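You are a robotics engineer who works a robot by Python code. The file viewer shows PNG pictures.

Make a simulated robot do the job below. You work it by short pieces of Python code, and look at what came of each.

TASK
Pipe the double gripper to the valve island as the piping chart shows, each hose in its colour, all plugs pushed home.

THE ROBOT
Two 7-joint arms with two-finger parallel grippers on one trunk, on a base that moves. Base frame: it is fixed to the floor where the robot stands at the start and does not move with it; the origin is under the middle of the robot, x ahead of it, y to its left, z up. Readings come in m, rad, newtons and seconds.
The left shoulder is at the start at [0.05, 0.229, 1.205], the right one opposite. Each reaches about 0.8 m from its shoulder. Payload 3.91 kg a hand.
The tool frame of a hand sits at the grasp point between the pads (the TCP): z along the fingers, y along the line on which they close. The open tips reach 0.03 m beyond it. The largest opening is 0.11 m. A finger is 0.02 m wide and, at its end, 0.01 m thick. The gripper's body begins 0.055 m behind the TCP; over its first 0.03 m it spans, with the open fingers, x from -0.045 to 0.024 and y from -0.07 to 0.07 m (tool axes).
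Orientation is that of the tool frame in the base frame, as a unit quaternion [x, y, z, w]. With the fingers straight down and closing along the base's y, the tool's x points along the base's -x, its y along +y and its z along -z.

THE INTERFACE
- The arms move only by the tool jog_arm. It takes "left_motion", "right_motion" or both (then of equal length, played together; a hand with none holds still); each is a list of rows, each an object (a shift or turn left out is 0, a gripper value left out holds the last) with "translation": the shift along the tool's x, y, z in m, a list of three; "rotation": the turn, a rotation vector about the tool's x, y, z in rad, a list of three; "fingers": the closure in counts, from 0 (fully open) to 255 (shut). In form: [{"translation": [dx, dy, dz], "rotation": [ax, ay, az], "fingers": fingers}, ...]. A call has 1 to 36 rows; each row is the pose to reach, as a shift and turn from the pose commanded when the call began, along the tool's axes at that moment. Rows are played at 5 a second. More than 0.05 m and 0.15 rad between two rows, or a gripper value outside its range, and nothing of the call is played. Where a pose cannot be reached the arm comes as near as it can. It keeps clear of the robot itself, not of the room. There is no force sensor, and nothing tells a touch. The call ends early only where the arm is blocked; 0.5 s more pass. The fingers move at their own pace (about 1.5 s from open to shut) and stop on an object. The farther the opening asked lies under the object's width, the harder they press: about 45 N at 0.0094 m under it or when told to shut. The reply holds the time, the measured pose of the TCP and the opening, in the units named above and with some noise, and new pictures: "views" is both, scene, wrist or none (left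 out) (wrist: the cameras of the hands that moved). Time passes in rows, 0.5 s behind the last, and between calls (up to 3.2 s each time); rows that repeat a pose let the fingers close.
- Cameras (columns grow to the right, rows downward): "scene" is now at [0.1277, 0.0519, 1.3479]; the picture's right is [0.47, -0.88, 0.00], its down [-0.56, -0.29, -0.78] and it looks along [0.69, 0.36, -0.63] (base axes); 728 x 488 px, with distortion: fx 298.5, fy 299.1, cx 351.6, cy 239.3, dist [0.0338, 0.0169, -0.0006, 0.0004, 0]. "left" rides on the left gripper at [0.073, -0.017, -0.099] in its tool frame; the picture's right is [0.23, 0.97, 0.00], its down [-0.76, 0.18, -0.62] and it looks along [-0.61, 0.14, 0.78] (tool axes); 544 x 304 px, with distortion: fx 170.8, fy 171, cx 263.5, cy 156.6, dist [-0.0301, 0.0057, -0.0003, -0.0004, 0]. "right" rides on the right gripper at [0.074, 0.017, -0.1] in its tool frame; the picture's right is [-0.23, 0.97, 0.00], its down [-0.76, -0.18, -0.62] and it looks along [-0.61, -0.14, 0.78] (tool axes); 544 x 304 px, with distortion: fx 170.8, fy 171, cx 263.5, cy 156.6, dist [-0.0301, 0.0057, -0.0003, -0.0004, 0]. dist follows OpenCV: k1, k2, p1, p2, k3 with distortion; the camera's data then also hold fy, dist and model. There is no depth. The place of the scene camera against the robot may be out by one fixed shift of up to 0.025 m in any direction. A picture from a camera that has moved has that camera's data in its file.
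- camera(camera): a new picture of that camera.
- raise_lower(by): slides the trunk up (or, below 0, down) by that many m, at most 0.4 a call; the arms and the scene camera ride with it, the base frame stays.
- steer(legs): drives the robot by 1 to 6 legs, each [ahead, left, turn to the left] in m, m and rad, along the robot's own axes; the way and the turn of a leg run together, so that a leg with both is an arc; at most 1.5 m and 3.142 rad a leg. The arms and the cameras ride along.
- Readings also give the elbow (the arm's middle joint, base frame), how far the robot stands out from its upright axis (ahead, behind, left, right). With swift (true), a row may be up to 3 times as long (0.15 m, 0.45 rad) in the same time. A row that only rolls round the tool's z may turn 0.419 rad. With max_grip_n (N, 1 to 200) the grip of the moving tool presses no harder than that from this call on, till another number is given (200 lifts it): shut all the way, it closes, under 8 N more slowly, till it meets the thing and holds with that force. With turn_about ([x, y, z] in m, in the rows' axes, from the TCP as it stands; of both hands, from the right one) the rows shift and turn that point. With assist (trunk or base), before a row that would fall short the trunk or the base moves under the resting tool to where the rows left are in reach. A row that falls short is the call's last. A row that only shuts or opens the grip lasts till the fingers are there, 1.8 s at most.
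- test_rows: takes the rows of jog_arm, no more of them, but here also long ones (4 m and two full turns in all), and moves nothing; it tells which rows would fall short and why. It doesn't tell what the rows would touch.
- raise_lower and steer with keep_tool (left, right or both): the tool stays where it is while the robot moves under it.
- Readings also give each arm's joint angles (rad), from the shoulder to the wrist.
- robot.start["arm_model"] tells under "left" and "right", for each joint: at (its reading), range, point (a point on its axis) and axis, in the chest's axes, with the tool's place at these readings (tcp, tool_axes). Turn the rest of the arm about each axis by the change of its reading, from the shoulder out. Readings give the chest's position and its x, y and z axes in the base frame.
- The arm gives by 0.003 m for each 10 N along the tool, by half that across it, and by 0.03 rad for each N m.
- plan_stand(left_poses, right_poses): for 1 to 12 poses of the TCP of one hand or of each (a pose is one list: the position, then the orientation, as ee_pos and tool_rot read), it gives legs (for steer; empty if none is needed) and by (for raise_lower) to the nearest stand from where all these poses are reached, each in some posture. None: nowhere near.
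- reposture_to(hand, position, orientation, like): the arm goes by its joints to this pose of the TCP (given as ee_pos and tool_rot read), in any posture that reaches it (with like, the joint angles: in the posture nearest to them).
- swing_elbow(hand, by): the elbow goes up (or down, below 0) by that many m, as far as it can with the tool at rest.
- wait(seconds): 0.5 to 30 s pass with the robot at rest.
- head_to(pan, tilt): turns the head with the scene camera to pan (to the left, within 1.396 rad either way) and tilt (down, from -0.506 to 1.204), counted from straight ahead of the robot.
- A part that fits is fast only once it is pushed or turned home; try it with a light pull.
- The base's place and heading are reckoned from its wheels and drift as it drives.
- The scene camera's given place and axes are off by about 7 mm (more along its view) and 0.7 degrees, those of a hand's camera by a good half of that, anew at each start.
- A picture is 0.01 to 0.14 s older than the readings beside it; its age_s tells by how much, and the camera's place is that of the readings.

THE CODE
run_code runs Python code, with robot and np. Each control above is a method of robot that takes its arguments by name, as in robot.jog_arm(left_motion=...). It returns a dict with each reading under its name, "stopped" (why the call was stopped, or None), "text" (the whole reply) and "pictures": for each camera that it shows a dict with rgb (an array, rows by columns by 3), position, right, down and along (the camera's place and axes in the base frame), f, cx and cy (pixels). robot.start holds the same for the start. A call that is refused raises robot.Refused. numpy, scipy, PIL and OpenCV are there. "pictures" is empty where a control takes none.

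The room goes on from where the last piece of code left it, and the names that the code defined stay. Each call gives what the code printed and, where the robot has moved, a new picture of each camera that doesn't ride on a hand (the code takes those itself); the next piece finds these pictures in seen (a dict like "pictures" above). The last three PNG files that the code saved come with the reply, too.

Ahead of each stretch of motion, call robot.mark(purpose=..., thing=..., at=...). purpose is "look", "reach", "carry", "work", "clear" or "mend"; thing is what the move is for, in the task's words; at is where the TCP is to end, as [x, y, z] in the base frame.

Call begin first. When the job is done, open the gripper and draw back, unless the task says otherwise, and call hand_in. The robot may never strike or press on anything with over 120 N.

Request:
begin()

```text
The code runs in /workdir/runs/start0.
t: 0.0
left_ee_pos: [0.3213, 0.3662, 1.2484]
left_tool_rot: [-0.001, 1.0, 0.0, 0.0]
left_opening: 0.1099
left_joint angles: [0.084, 2.117, 0.356, 1.92, 2.246, -1.747, 0.489]
left_elbow: [0.0539, 0.491, 1.3727]
right_ee_pos: [0.2862, 0.0368, 1.2825]
right_tool_rot: [0.0, 1.0, 0.0, 0.0]
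right_opening: 0.1099
right_joint angles: [2.169, 0.131, -1.292, 1.644, -0.929, 1.829, -1.456]
right_elbow: [0.3056, -0.2508, 1.3841]
trunk travel left (down, up): [-0.425, 0.078]
robot x, y, heading: [-0.0027, 0.001, -0.003]
stands out: [0.367, 0.295, 0.564, 0.307]
chest position: [-0.0001, -0.0001, 1.2046]
chest axes: [[1.0, 0.0, 0.0], [0.0, 1.0, 0.0], [0.0, 0.0, 1.0]]
head pan, tilt: [0.485, 0.682]
at 0 s; pictures: scene
```

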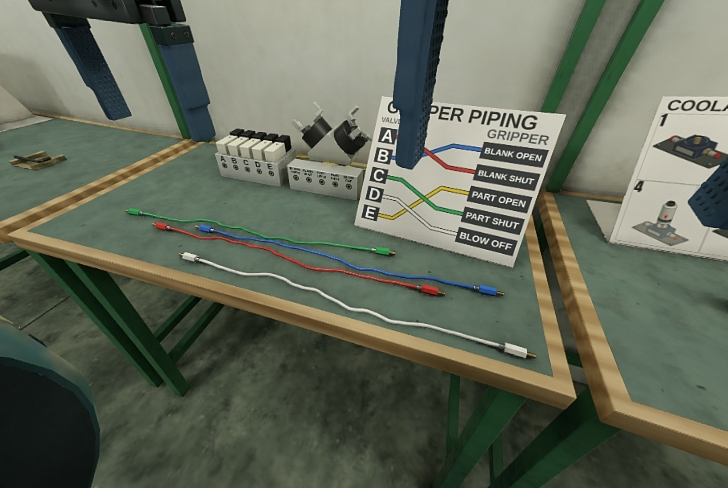

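```python
import numpy as np, cv2
from PIL import Image
print(robot.start.keys())
print(robot.start['arm_model'])
for c in ['scene','left','right']:
    r=robot.camera(camera=c)
    p=r['pictures'][c]
    print({k:v for k,v in p.items() if k!='rgb'})
    Image.fromarray(p['rgb']).resize((p['rgb'].shape[1]*2,p['rgb'].shape[0]*2),Image.LANCZOS).save(c+'.png')
print(r['text'])
```

```text
dict_keys(['stopped', 'text', 't', 'left_ee_pos', 'left_tool_rot', 'left_opening', 'left_joint angles', 'left_elbow', 'right_ee_pos', 'right_tool_rot', 'right_opening', 'right_joint angles', 'right_elbow', 'trunk travel left (down, up)', 'robot x, y, heading', 'stands out', 'chest position', 'chest axes', 'head pan, tilt', 'pictures', 'arm_model'])
{'left': {'at': [0.08308, 2.11743, 0.3564, 1.91916, 2.24554, -1.74725, 0.48834], 'range': [[-1.15192, 2.96706], [-0.40143, 2.56563], [-2.56563, 2.56563], [0.03491, 2.51327], [-2.86234, 2.86234], [-2.00713, 2.00713], [-3.00197, 3.00197]], 'point': [[0.05, 0.1646, 0.0], [0.05, 0.229, 0.0], [0.046, 0.3084, 0.0482], [0.0548, 0.4902, 0.1681], [0.1437, 0.4607, 0.1972], [0.321, 0.3664, 0.233], [0.321, 0.3664, 0.178]], 'axis': [[0.0, -1.0, 0.0], [0.9966, 0.0, 0.0829], [0.0431, -0.8543, -0.518], [0.414, 0.4871, -0.7689], [-0.8693, 0.462, -0.1754], [-0.4693, -0.883, 0.0003], [0.0003, 0.0001, 1.0]], 'slides': [False, False, False, False, False, False, False], 'tcp': [0.321, 0.3664, 0.043], 'tool_axes': [[-1.0, 0.0002, 0.0003], [0.0002, 1.0, -0.0001], [-0.0003, -0.0001, -1.0]]}, 'right': {'at': [2.16944, 0.1316, -1.29242, 1.64358, -0.92869, 1.82998, -1.4563], 'range': [[-1.15192, 2.96706], [-0.40143, 2.56563], [-2.56563, 2.56563], [0.03491, 2.51327], [-2.86234, 2.86234], [-2.00713, 2.00713], [-3.00197, 3.00197]], 'point': [[0.05, -0.1646, 0.0], [0.05, -0.229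, 0.0], [0.1262, -0.2412, 0.052], [0.3029, -0.2506, 0.1792], [0.3085, -0.1597, 0.2154], [0.2861, 0.0362, 0.2678], [0.2861, 0.0362, 0.2128]], 'axis': [[0.0, -1.0, 0.0], [0.5636, 0.0, -0.8261], [0.8189, -0.1312, 0.5587], [-0.5717, -0.2725, 0.7739], [-0.1101, 0.9602, 0.2567], [-0.9935, -0.1139, 0.0], [0.0, 0.0005, -1.0]], 'slides': [False, False, False, False, False, False, False], 'tcp': [0.2861, 0.0363, 0.0778], 'tool_axes': [[-1.0, 0.0004, 0.0], [0.0004, 1.0, 0.0005], [0.0, 0.0005, -1.0]]}}
{'position': array([0.1277, 0.0519, 1.3479]), 'right': array([ 0.467 , -0.8842,  0.    ]), 'down': array([-0.5582, -0.2948, -0.7755]), 'along': array([ 0.6858,  0.3622, -0.6313]), 'f': 298.5, 'cx': 351.6, 'cy': 239.3, 'fy': 299.1, 'dist': array([ 0.0338,  0.0169, -0.0006,  0.0004,  0.    ]), 'model': 'radial', 'age_s': 0.047}
{'position': array([0.2486, 0.3489, 1.3476]), 'right': array([-2.263e-01,  9.741e-01,  8.000e-04]), 'down': array([0.7616, 0.1764, 0.6236]), 'along': array([ 0.6072,  0.1418, -0.7817]), 'f': 170.8, 'cx': 263.5, 'cy': 156.6, 'fy': 171.0, 'dist': array([-0.0301,  0.0057, -0.0003, -0.0004,  0.    ]), 'model': 'radial', 'age_s': 0.029}
{'position': array([0.2119, 0.0532, 1.3839]), 'right': array([2.275e-01, 9.738e-01, 6.000e-04]), 'down': array([ 0.761 , -0.1782,  0.6238]), 'along': array([ 0.6075, -0.1414, -0.7815]), 'f': 170.8, 'cx': 263.5, 'cy': 156.6, 'fy': 171.0, 'dist': array([-0.0301,  0.0057, -0.0003, -0.0004,  0.    ]), 'model': 'radial', 'age_s': 0.02}
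taken
at 0 s; pictures: scene.png, left.png, right.png
```

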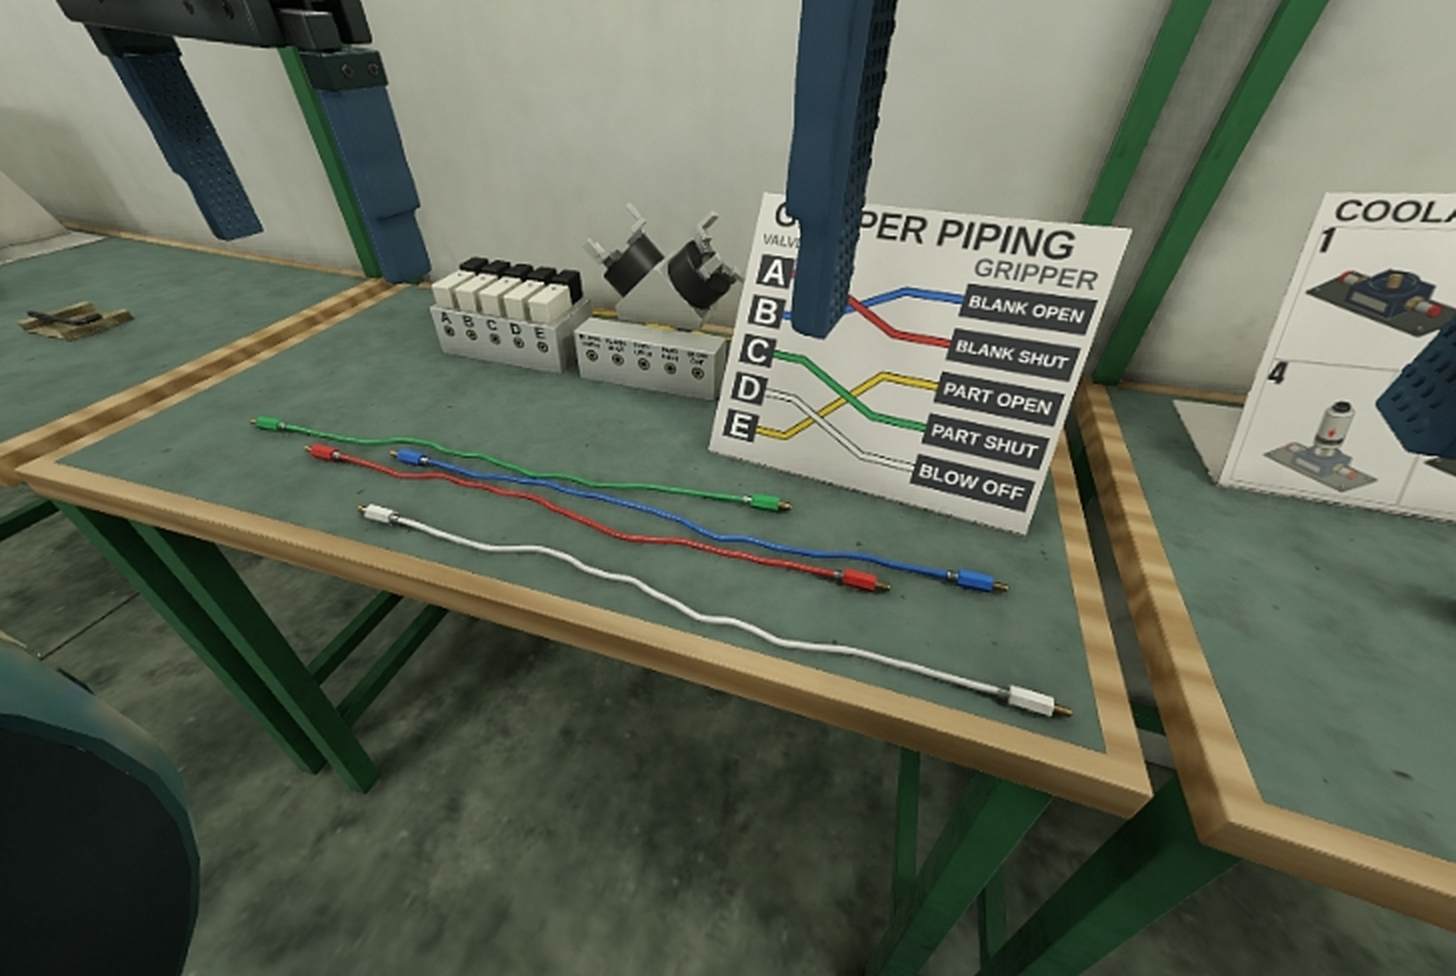

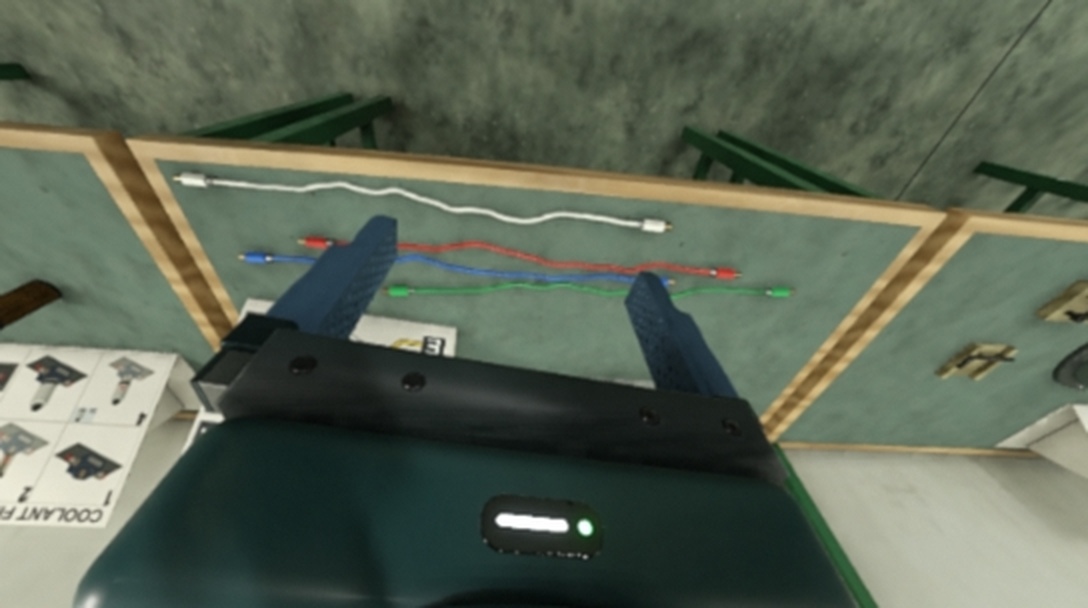

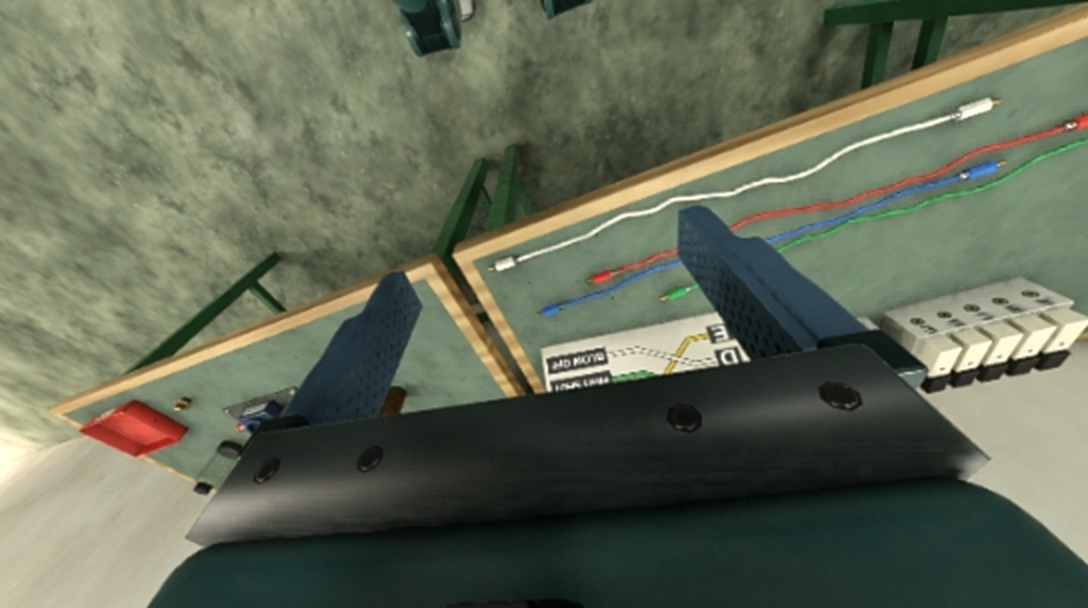

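```python
S0=robot.camera(camera='scene')['pictures']['scene']
L0=robot.camera(camera='left')['pictures']['left']
R0=robot.camera(camera='right')['pictures']['right']
def crop(p,x0,y0,x1,y1,s,name):
    im=Image.fromarray(p['rgb'] if isinstance(p,dict) else p).crop((x0,y0,x1,y1)).resize(((x1-x0)*s,(y1-y0)*s),Image.BICUBIC)
    im.save(name)
crop(S0,200,90,400,210,7,'a.png')
crop(S0,345,85,575,275,5,'b.png')
crop(R0,424,120,544,210,9,'c.png')
```

```text
at 0 s; pictures: a.png, b.png, c.png
```

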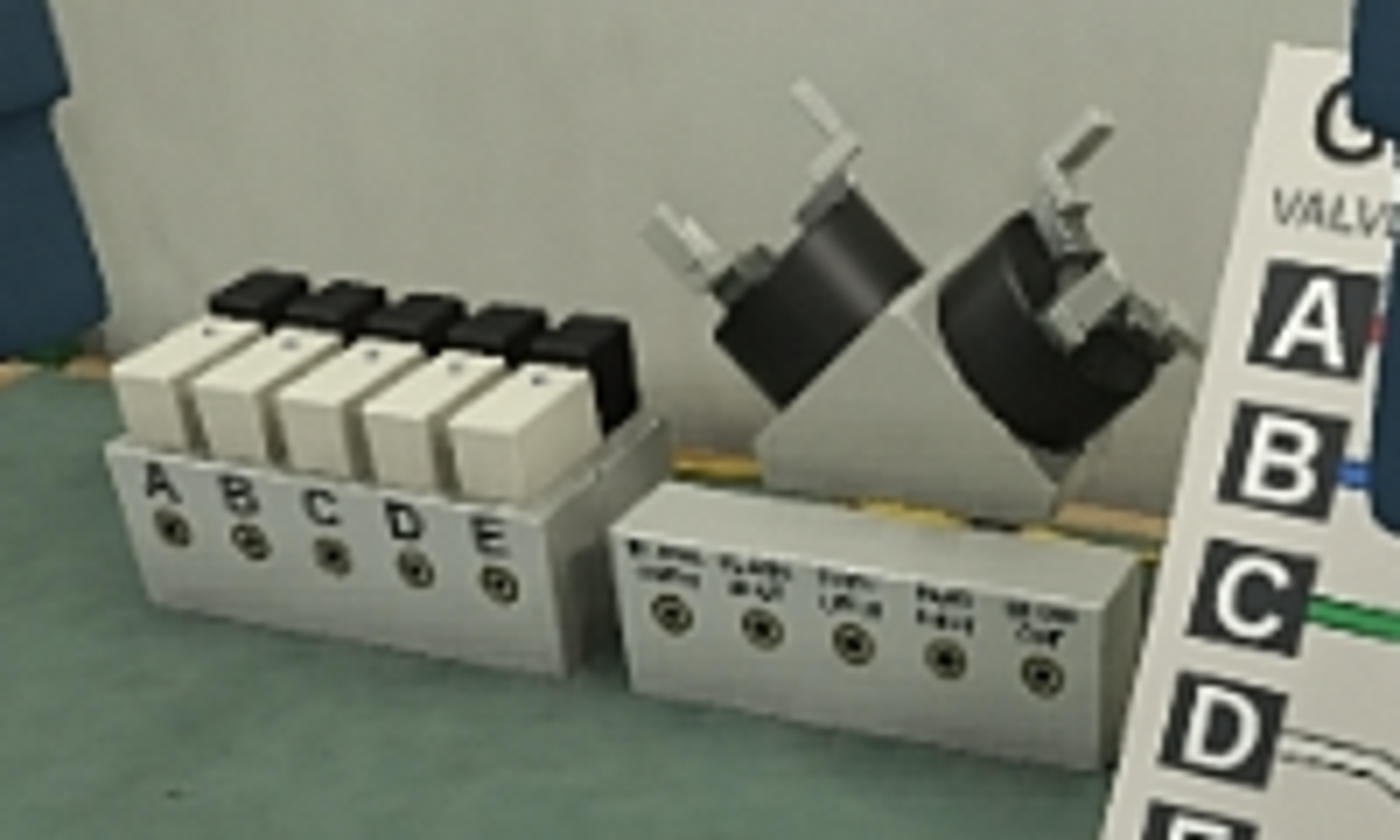

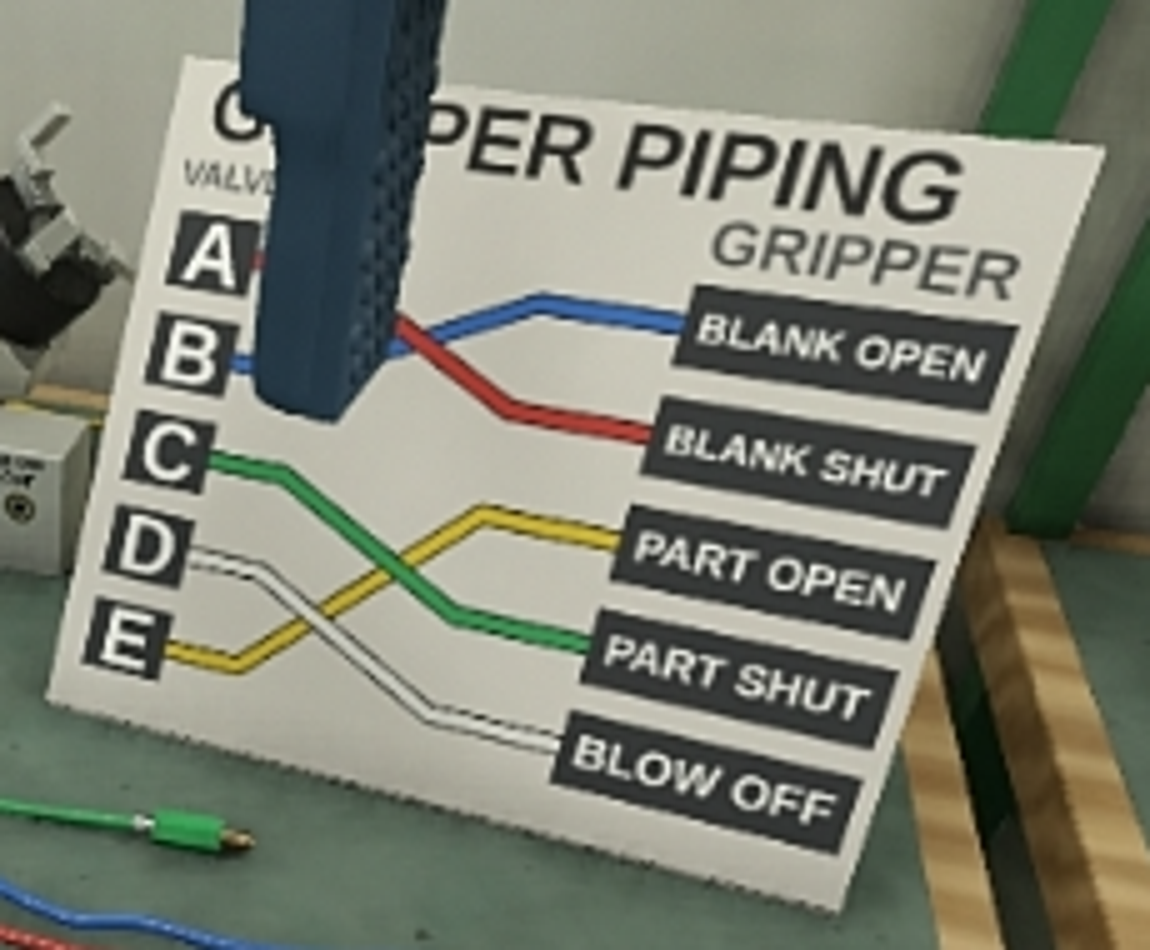

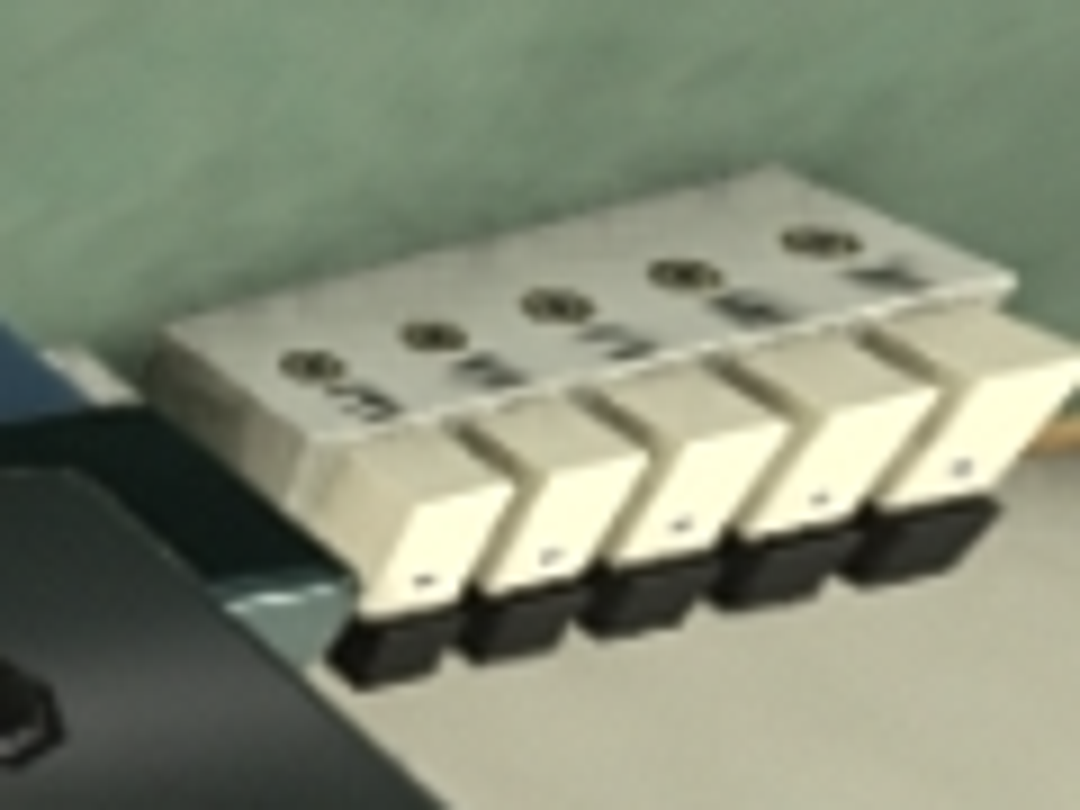

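```python
from scipy.spatial.transform import Rotation as Rot
np.set_printoptions(precision=4,suppress=True,linewidth=150)
def Kmat(p): return np.array([[p['f'],0,p['cx']],[0,p['fy'],p['cy']],[0,0,1.]])
def Rc(p): return np.array([p['right'],p['down'],p['along']]).T
def ray(p,u,v):
    n=cv2.undistortPointsIter(np.array([[[u,v]]],float),Kmat(p),np.array(p['dist'],float),None,None,(3,50,1e-9))[0,0]
    d=Rc(p)@np.array([n[0],n[1],1.]); return np.array(p['position'],float),d/np.linalg.norm(d)
def proj(p,X):
    X=np.atleast_2d(X).astype(float); Xc=(X-p['position'])@Rc(p)
    uv,_=cv2.projectPoints(Xc,np.zeros(3),np.zeros(3),Kmat(p),np.array(p['dist'],float)); return uv[:,0,:]
def tri(obs):
    A=np.zeros((3,3));b=np.zeros(3)
    for p,u,v in obs:
        o,d=ray(p,u,v);M=np.eye(3)-np.outer(d,d);A+=M;b+=M@o
    X=np.linalg.solve(A,b)
    return X,[np.round(proj(p,X)[0]-[u,v],1).tolist() for p,u,v in obs]
def onz(p,u,v,z):
    o,d=ray(p,u,v);return o+d*(z-o[2])/d[2]
def onx(p,u,v,x):
    o,d=ray(p,u,v);return o+d*(x-o[0])/d[0]
pts={'wR':[(S0,515.5,350),(L0,96.5,90),(R0,252.5,132)],
'wL':[(S0,189,257),(L0,327,113),(R0,488,54)],
'rR':[(S0,430,290),(L0,158,121),(R0,301,138.5)],
'rL':[(S0,161,226),(L0,362,136.5)],
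'bR':[(S0,487.5,290),(L0,128,129),(R0,276,155)],
'bL':[(S0,205,228.5),(R0,492,85)],
'gR':[(S0,382.5,251),(L0,200,146),(R0,339,146.5)],
'gL':[(S0,133.5,212),(L0,389.5,146)],
'A':[(S0,200+172/7-.5,90+528/7-.5),(R0,424+820/9-.5,120+242/9-.5)],
'E':[(S0,200+498/7-.5,90+583/7-.5),(R0,424+311/9-.5,120+365/9-.5)],
'cornerFR':[(S0,576,397),(R0,227.5,126)],
}
for k,o in pts.items(): print(k,*tri(o))
```

```text
wR [ 0.4837 -0.051   0.897 ] [[-5.1, 1.4], [-1.2, 1.0], [-1.2, 0.7]]
wL [0.3827 0.5535 0.9343] [[4.3, -2.8], [2.5, -3.2], [-0.3, 0.1]]
rR [0.5376 0.1024 0.9051] [[-2.5, 0.9], [-0.7, 1.1], [-0.8, 0.1]]
rL [0.416  0.6702 0.9508] [[5.0, -2.7], [3.0, -3.3]]
bR [0.5874 0.0076 0.9048] [[-3.9, 1.4], [-1.1, 1.4], [-1.1, 0.2]]
bL [0.4906 0.661  0.8897] [[0.2, 0.1], [0.3, -0.1]]
gR [0.5927 0.2246 0.9134] [[-1.6, 0.4], [-0.4, 0.8], [-0.7, -0.0]]
gL [0.4205 0.7605 0.9573] [[6.2, -2.9], [3.8, -3.7]]
A [0.7074 0.7989 0.9386] [[0.9, 0.6], [1.5, -0.0]]
E [0.7148 0.6212 0.9519] [[1.0, 0.6], [1.4, -0.0]]
cornerFR [ 0.418  -0.1084  0.9464] [[-7.3, -3.7], [-2.5, 0.2]]
at 0 s; pictures: none, as the robot has not moved
```

```python
from scipy.optimize import least_squares
def adj(p,dp,dr):
    q=dict(p);R=Rot.from_rotvec(dr).as_matrix()
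    q['position']=np.array(p['position'])+dp
    for k in('right','down','along'): q[k]=R@np.array(p[k])
    return q
names=[k for k in pts if k!='cornerFR']
X0=np.array([tri(pts[k])[0] for k in names])
def cams(x): return {id(S0):adj(S0,x[0:3],x[3:6]),id(L0):adj(L0,x[6:9],x[9:12]),id(R0):adj(R0,x[12:15],x[15:18])}
def res(x):
    c=cams(x);X=x[19:].reshape(-1,3);r=[]
    for k,P in zip(names,X):
        for p,u,v in pts[k]: r+=list((proj(c[id(p)],P)[0]-[u,v])/0.6)
        if len(k)==2: r.append((P[2]-x[18])/0.001)
    r+=list(x[0:3]/0.015)+list(x[3:6]/0.01)+list(x[6:9]/0.003)+list(x[9:12]/0.005)+list(x[12:15]/0.003)+list(x[15:18]/0.005)
    return np.array(r)
s=least_squares(res,np.r_[np.zeros(18),0.9,X0.ravel()]);x=s.x
print(s.cost,x[:19])
for k,P in zip(names,x[19:].reshape(-1,3)):print(k,P)
S0c=cams(x)[id(S0)];zt=x[18]-0.008
for n,(u,v) in {'yel1':(300,156.5),'yel2':(330,163),'yel3':(364,170),'backL':(197,143),'frontL':(10,233),'frontR':(576,397),'backR':(548,192),'valveBL':(222,176),'valveBR':(280,186),'gBL':(290,189),'gBR':(357,199.5),'chartBL':(355,224),'chartBR':(513,267)}.items(): print(n,onz(S0c,u,v,zt))
```

```text
18.435690323236862 [ 0.0099  0.0089 -0.0193 -0.0043 -0.0002 -0.0168 -0.0043  0.0009  0.0074 -0.0007 -0.0001  0.0078  0.0039 -0.0013 -0.0066 -0.0099 -0.0008 -0.0071
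  0.8963]
wR [ 0.4836 -0.0523  0.8963]
wL [0.4011 0.576  0.8965]
rR [0.543  0.0979 0.8962]
rL [0.4477 0.7214 0.8965]
bR [0.5928 0.0024 0.8962]
bL [0.4882 0.6279 0.8963]
gR [0.6059 0.2211 0.8961]
gL [0.4574 0.8326 0.8963]
A [0.7058 0.7696 0.9343]
E [0.7287 0.6155 0.9346]
yel1 [0.9442 0.6702 0.8883]
yel2 [0.948  0.5514 0.8883]
yel3 [0.9538 0.4275 0.8883]
backL [0.8613 1.0737 0.8883]
frontL [0.2898 0.992  0.8883]
frontR [ 0.4528 -0.1307  0.8883]
backR [ 1.0619 -0.0972  0.8883]
valveBL [0.7116 0.8001 0.8883]
valveBR [0.7444 0.6044 0.8883]
gBL [0.7437 0.5679 0.8883]
gBR [0.7818 0.3685 0.8883]
chartBL [0.6765 0.3225 0.8883]
chartBR [ 0.691  -0.0365  0.8883]
at 0 s; pictures: none, as the robot has not moved
```

```python
AM=robot.start['arm_model']
def fk(side,q,full=False):
    m=AM[side];R=np.eye(3);t=np.zeros(3);P=[];A=[]
    for i in range(7):
        a=np.array(m['axis'][i]);a=a/np.linalg.norm(a);p=np.array(m['point'][i])
        P.append(R@p+t);A.append(R@a)
        Ri=Rot.from_rotvec(a*(q[i]-m['at'][i])).as_matrix()
        t=R@(p-Ri@p)+t;R=R@Ri
    pos=R@np.array(m['tcp'])+t;Rt=R@np.array(m['tool_axes']).T
    return (pos,Rt,np.array(P),np.array(A)) if full else (pos,Rt)
def ik(side,pos,Rt,q0,it=80,center=0.0):
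    rg=np.array(AM[side]['range']);q=np.array(q0,float)
    for k in range(it):
        p,R,P,A=fk(side,q,True)
        e=np.r_[pos-p,0.3*Rot.from_matrix(Rt@R.T).as_rotvec()]
        if np.linalg.norm(e)<1e-4 and k>(20 if center else 0):break
        J=np.vstack([np.cross(A,p-P).T,0.3*A.T])
        Jp=J.T@np.linalg.inv(J@J.T+1e-4*np.eye(6))
        dq=Jp@e
        if center and k<it-15:
            z=(q-rg.mean(1))/(np.diff(rg)[:,0]/2)
            dq+=(np.eye(7)-Jp@J)@(-center*z**5)
        dq*=min(1,0.3/max(1e-9,abs(dq).max()))
        q=np.clip(q+dq,rg[:,0]+0.02,rg[:,1]-0.02)
    return q,np.linalg.norm(e)
def toolR(yaw,tilt,flip):
    # yaw: heading in which the plug points; tilt: fingers lean forward from vertical; flip: camera on the forward side
    z=np.array([np.sin(tilt),0,-np.cos(tilt)]);x=np.array([-np.cos(tilt),0,-np.sin(tilt)])
    if flip:x=-x
    return Rot.from_euler('z',yaw).as_matrix()@np.array([x,np.cross(z,x),z]).T
rng=np.random.default_rng(0)
def best_ik(side,pos,Rt,n=12):
    rg=np.array(AM[side]['range']);out=[]
    for i in range(n):
        q,e=ik(side,pos,Rt,rng.uniform(rg[:,0],rg[:,1])*0.7,center=0.3)
        if e<1e-3: out.append((np.min(np.minimum(q-rg[:,0],rg[:,1]-q)),q))
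    out.sort(key=lambda a:-a[0]);return out
import time;t0=time.time()
u0,v0=-0.28,0.03;zc=1.2046
tg={'left':[('wL',0.05,0.14,0.92,1.57),('gL',0.145,0.386,0.92,1.57),('A',0.35,0.288,0.96,0),('E',0.35,0.132,0.96,0)],
'right':[('wR',0.045,-0.494,0.92,-1.57),('gR',0.2,-0.24,0.92,-1.57),('BO',0.35,0.055,0.96,0),('BL',0.35,-0.10,0.96,0)]}
for flip,tilt in((0,0.35),(1,0.7)):
  for side in tg:
    for n,u,v,z,yaw in tg[side]:
        o=best_ik(side,np.array([u-u0,v-v0,z-zc]),toolR(yaw,tilt,flip),6)
        print(flip,side,n,len(o),[(round(a,2),np.round(q,2).tolist(),np.round(fk(side,q,True)[2][3],2).tolist()) for a,q in o[:1]])
print(time.time()-t0)
```

```text
0 left wL 1 [(np.float64(0.38), [1.53, 0.4, -1.9, 2.05, -1.73, 1.63, 0.11], [0.34, 0.33, -0.02])]
0 left gL 5 [(np.float64(0.46), [1.5, 1.06, -1.83, 1.87, 1.21, -1.54, 2.44], [0.22, 0.49, -0.02])]
0 left A 2 [(np.float64(0.42), [0.95, 0.44, -0.6, 1.24, 0.65, -1.58, 0.35], [0.29, 0.35, -0.15])]
0 left E 3 [(np.float64(0.72), [1.5, 0.32, -1.67, 1.15, 1.28, -1.2, 0.9], [0.35, 0.31, -0.02])]
0 right wR 5 [(np.float64(0.56), [0.11, 1.67, -0.55, 1.96, -1.98, 1.28, -1.08], [0.06, -0.54, 0.02])]
0 right gR 5 [(np.float64(0.29), [1.3, 0.75, -1.53, 1.65, 1.14, -1.72, 2.47], [0.28, -0.43, -0.06])]
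0 right BO 2 [(np.float64(0.25), [1.18, -0.15, -0.91, 0.8, 0.55, -1.48, 0.73], [0.34, -0.17, -0.1])]
0 right BL 2 [(np.float64(0.79), [1.54, 0.39, -1.75, 1.18, 1.35, -1.15, 0.88], [0.34, -0.33, -0.01])]
1 left wL 1 [(np.float64(0.27), [1.64, 0.11, -2.1, 1.87, 1.6, -1.74, 0.17], [0.36, 0.25, 0.01])]
1 left gL 3 [(np.float64(0.14), [0.34, -0.26, 0.23, 1.85, 2.1, 1.78, 0.98], [0.17, 0.15, -0.28])]
1 left A 2 [(np.float64(0.51), [1.17, 0.79, -1.3, 1.52, -2.35, 1.03, 0.85], [0.27, 0.44, -0.08])]
1 left E 4 [(np.float64(0.81), [1.24, 0.43, -1.4, 1.44, 0.66, -1.2, -2.03], [0.33, 0.34, -0.09])]
1 right wR 5 [(np.float64(0.41), [1.15, 1.51, -1.62, 2.04, 0.75, -1.6, -0.87], [0.09, -0.54, -0.02])]
1 right gR 5 [(np.float64(0.25), [1.55, 0.54, -1.99, 1.57, -1.93, 1.76, 2.65], [0.33, -0.37, -0.01])]
1 right BO 5 [(np.float64(0.47), [1.34, 0.07, -1.55, 1.16, 0.7, -1.2, -1.89], [0.35, -0.23, -0.07])]
1 right BL 3 [(np.float64(0.85), [1.25, 0.51, -1.42, 1.47, 0.69, -1.16, -2.05], [0.32, -0.36, -0.08])]
2.0600714683532715
at 0 s; pictures: none, as the robot has not moved
```

```python
robot.mark(purpose='reach',thing='hoses on the bench',at=[0.35,0.50,1.28])
r=robot.steer(legs=[[0.10,0.414,0.147]])
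print(r['text']);S1=r['pictures']['scene']
robot.mark(purpose='look',thing='valve island and double gripper',at=list(map(float,r['right_ee_pos'])))
r=robot.head_to(pan=0.0,tilt=0.72)
print(r['text']);S2=r['pictures']['scene']
L2=robot.camera(camera='left')['pictures']['left'];R2=robot.camera(camera='right')['pictures']['right'];st2=r
crop(S2,0,0,728,488,2,'a.png');crop(L2,0,0,544,304,2,'b.png');crop(R2,0,0,544,304,2,'c.png')
```

```text
t: 4.4
left_ee_pos: [0.326, 0.8451, 1.2484]
left_tool_rot: [-0.078, 0.997, -0.001, 0.0]
left_opening: 0.1099
left_joint angles: [0.084, 2.117, 0.356, 1.92, 2.246, -1.747, 0.489]
left_elbow: [0.0445, 0.9281, 1.3697]
right_ee_pos: [0.343, 0.5138, 1.2824]
right_tool_rot: [-0.077, 0.997, 0.0, 0.001]
right_opening: 0.1099
right_joint angles: [2.169, 0.131, -1.292, 1.644, -0.929, 1.831, -1.456]
right_elbow: [0.3987, 0.2333, 1.3842]
trunk travel left (down, up): [-0.425, 0.078]
robot x, y, heading: [0.066, 0.4363, 0.161]
stands out: [0.367, 0.295, 0.563, 0.307]
chest position: [0.0659, 0.4349, 1.206]
chest axes: [[0.988, 0.1542, -0.0001], [-0.1542, 0.988, 0.0005], [0.0002, -0.0004, 1.0]]
head pan, tilt: [0.485, 0.682]
t: 5.7
left_ee_pos: [0.3252, 0.8465, 1.2468]
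left_tool_rot: [-0.078, 0.997, -0.001, 0.0]
left_opening: 0.1099
left_joint angles: [0.084, 2.117, 0.356, 1.92, 2.246, -1.747, 0.489]
left_elbow: [0.0445, 0.9281, 1.3697]
right_ee_pos: [0.3419, 0.5151, 1.2826]
right_tool_rot: [-0.077, 0.997, 0.0, 0.001]
right_opening: 0.1099
right_joint angles: [2.169, 0.131, -1.292, 1.644, -0.929, 1.829, -1.456]
right_elbow: [0.4083, 0.2348, 1.3841]
trunk travel left (down, up): [-0.425, 0.078]
robot x, y, heading: [0.066, 0.4365, 0.161]
stands out: [0.367, 0.295, 0.563, 0.307]
chest position: [0.0646, 0.4351, 1.2055]
chest axes: [[0.988, 0.1543, 0.0], [-0.1543, 0.988, 0.0], [0.0, 0.0, 1.0]]
head pan, tilt: [0.0, 0.721]
at 6 s; pictures: scene, a.png, b.png, c.png
```

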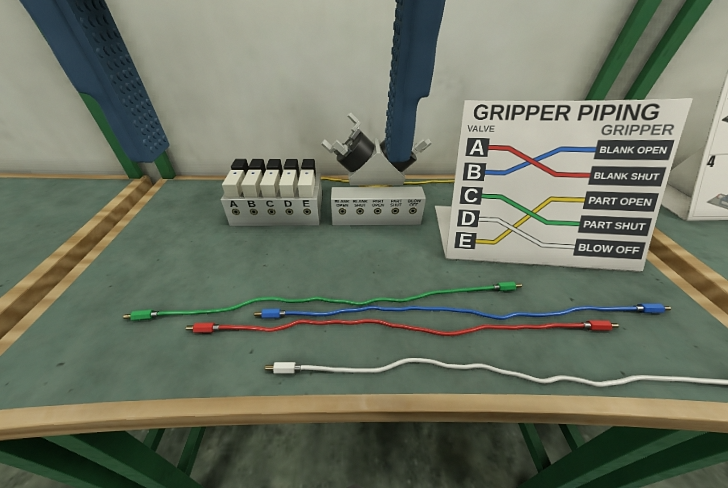

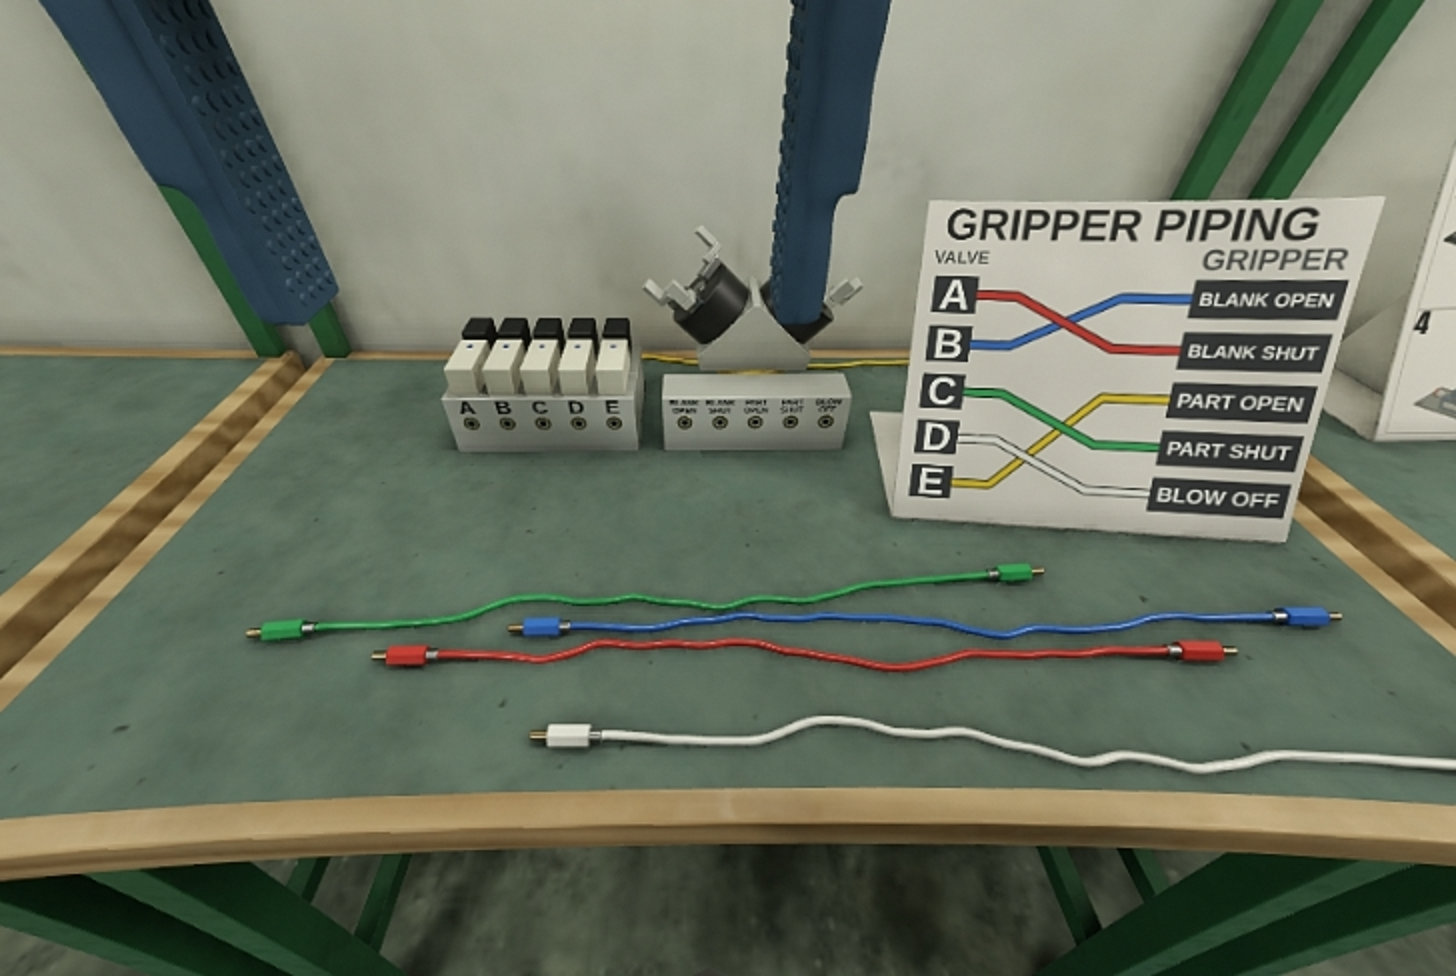

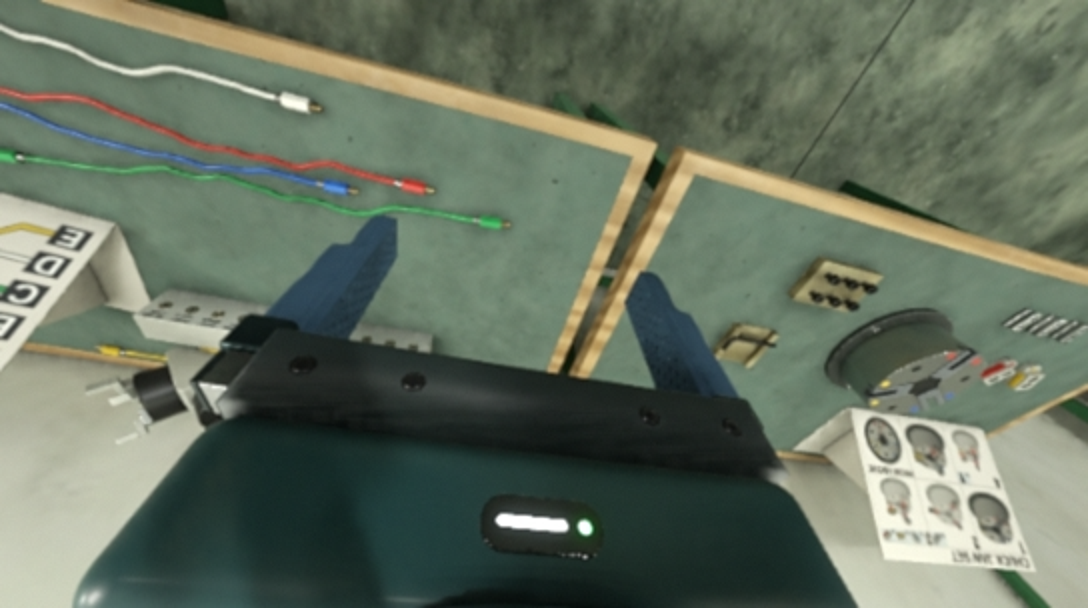

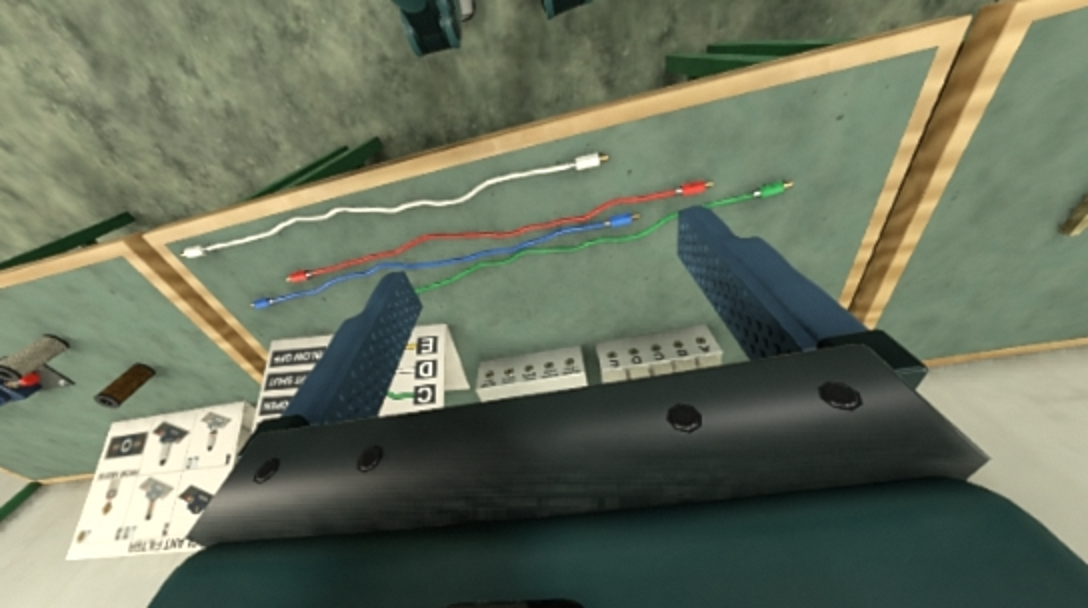

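```python
crop(S2,210,105,470,235,6,'a.png');crop(L2,0,130,130,230,10,'b.png');crop(S2,115,295,315,385,7,'c.png')
for p in (S1,S2,L2,R2): print({k:v for k,v in p.items() if k in('position','right','down','along')})
```

```text
{'position': array([0.184 , 0.5055, 1.3479]), 'right': array([ 0.5977, -0.8017, -0.0005]), 'down': array([-0.5062, -0.377 , -0.7756]), 'along': array([ 0.6216,  0.4639, -0.6312])}
{'position': array([0.2023, 0.4566, 1.3438]), 'right': array([ 0.1545, -0.988 ,  0.    ]), 'down': array([-0.6517, -0.1019, -0.7516]), 'along': array([ 0.7426,  0.1161, -0.6596])}
{'position': array([0.2568, 0.8178, 1.3475]), 'right': array([-0.3758,  0.9267, -0.0005]), 'down': array([0.7248, 0.2942, 0.623 ]), 'along': array([ 0.5774,  0.2338, -0.7823])}
{'position': array([0.2673, 0.5198, 1.3846]), 'right': array([0.0741, 0.9972, 0.0016]), 'down': array([ 0.7796, -0.059 ,  0.6236]), 'along': array([ 0.6219, -0.045 , -0.7818])}
at 6 s; pictures: a.png, b.png, c.png
```

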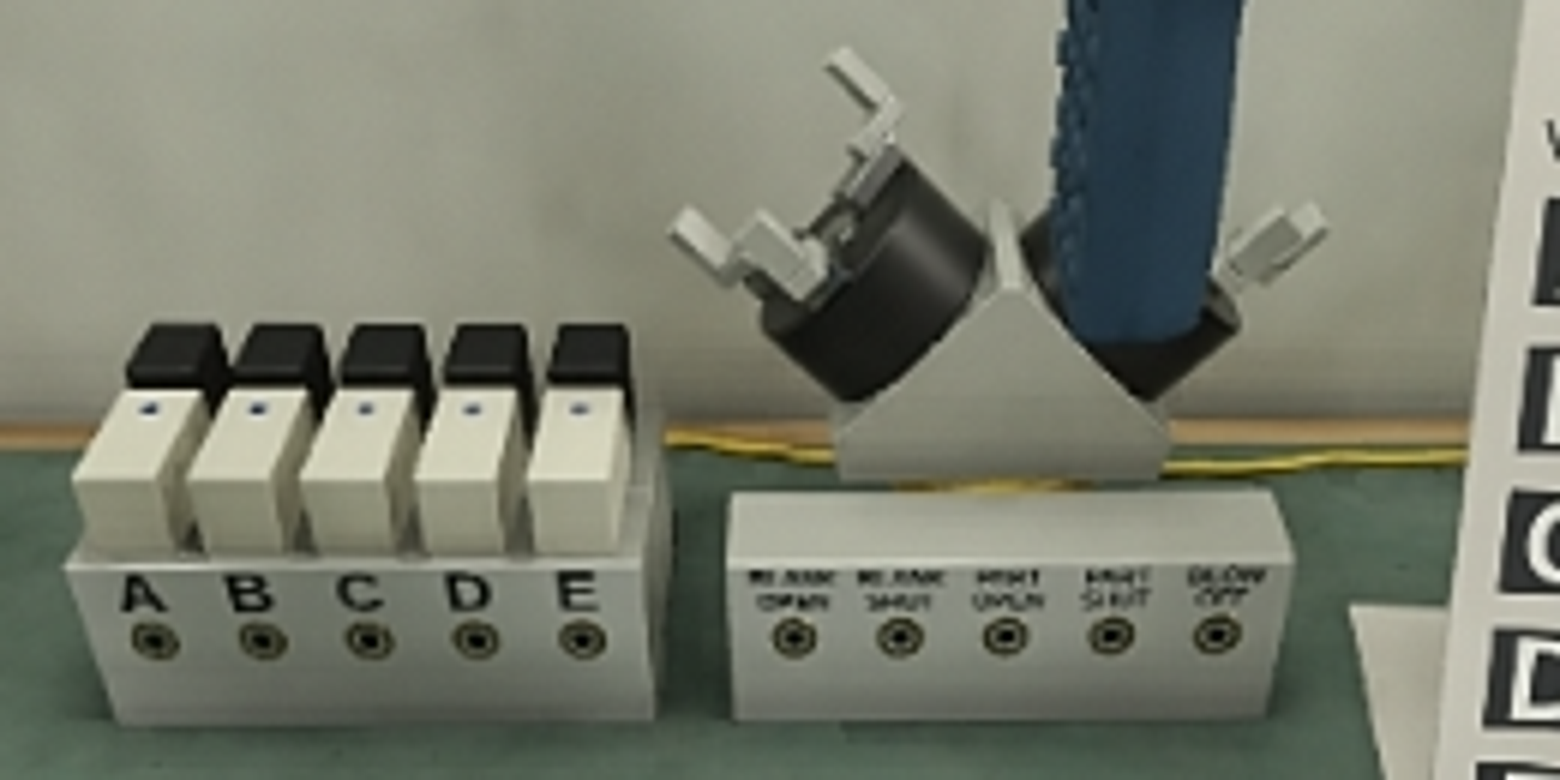

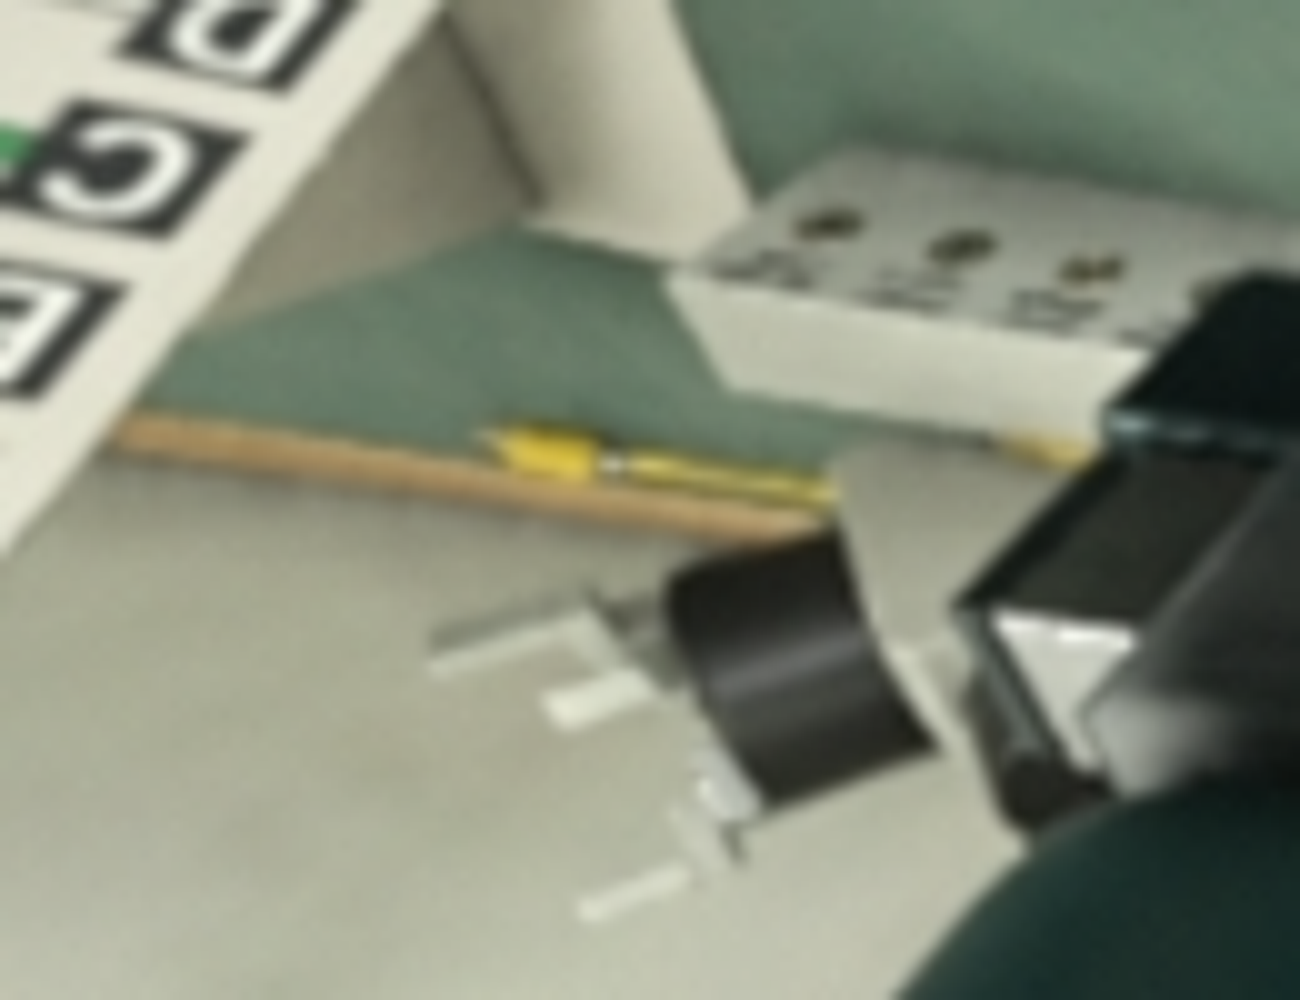

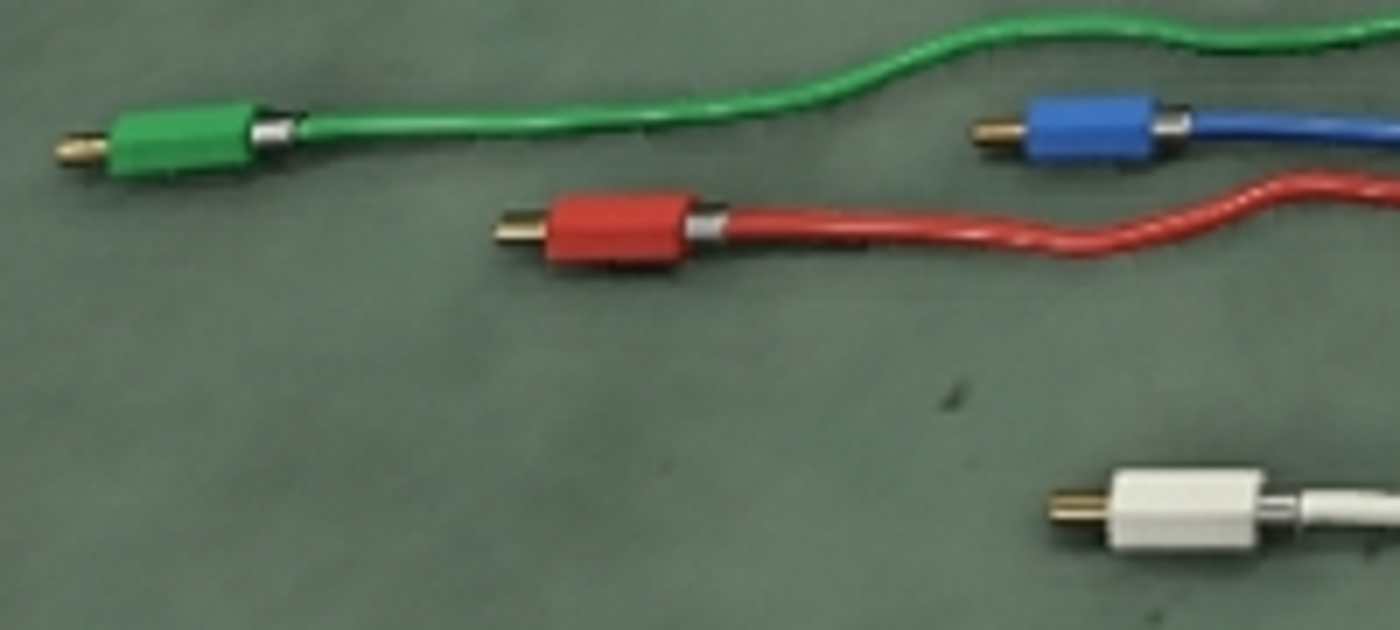

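```python
for i in range(5):
    r=robot.camera(camera='left');p=r['pictures']['left']
    print(list(r.keys()) if i==0 else '',p['position'],p['along'],p['rgb'][100,100],p['age_s'])
print(st2['left_joint angles'],st2['left_tool_rot'],st2['left_ee_pos'])
tr=robot.test_rows(left_motion=[{'translation':[0,0,0.1]}]);print(tr)
```

```text
['stopped', 'text', 'taken', 'pictures'] [0.2568 0.8178 1.3475] [ 0.5774  0.2338 -0.7823] [105 125 106] 0.038
 [0.2568 0.8178 1.3475] [ 0.5774  0.2338 -0.7823] [ 96 115  97] 0.038
 [0.2568 0.8178 1.3475] [ 0.5774  0.2338 -0.7823] [ 93 112  94] 0.038
 [0.2568 0.8178 1.3475] [ 0.5774  0.2338 -0.7823] [ 98 116  99] 0.038
 [0.2568 0.8178 1.3475] [ 0.5774  0.2338 -0.7823] [115 137 116] 0.038
[0.084, 2.117, 0.356, 1.92, 2.246, -1.747, 0.489] [-0.078, 0.997, -0.001, 0.0] [0.3252, 0.8465, 1.2468]
{'stopped': None, 'text': 'every row is in reach', 'every row is in reach': '', 'pictures': {}}
at 6 s; pictures: scene
```

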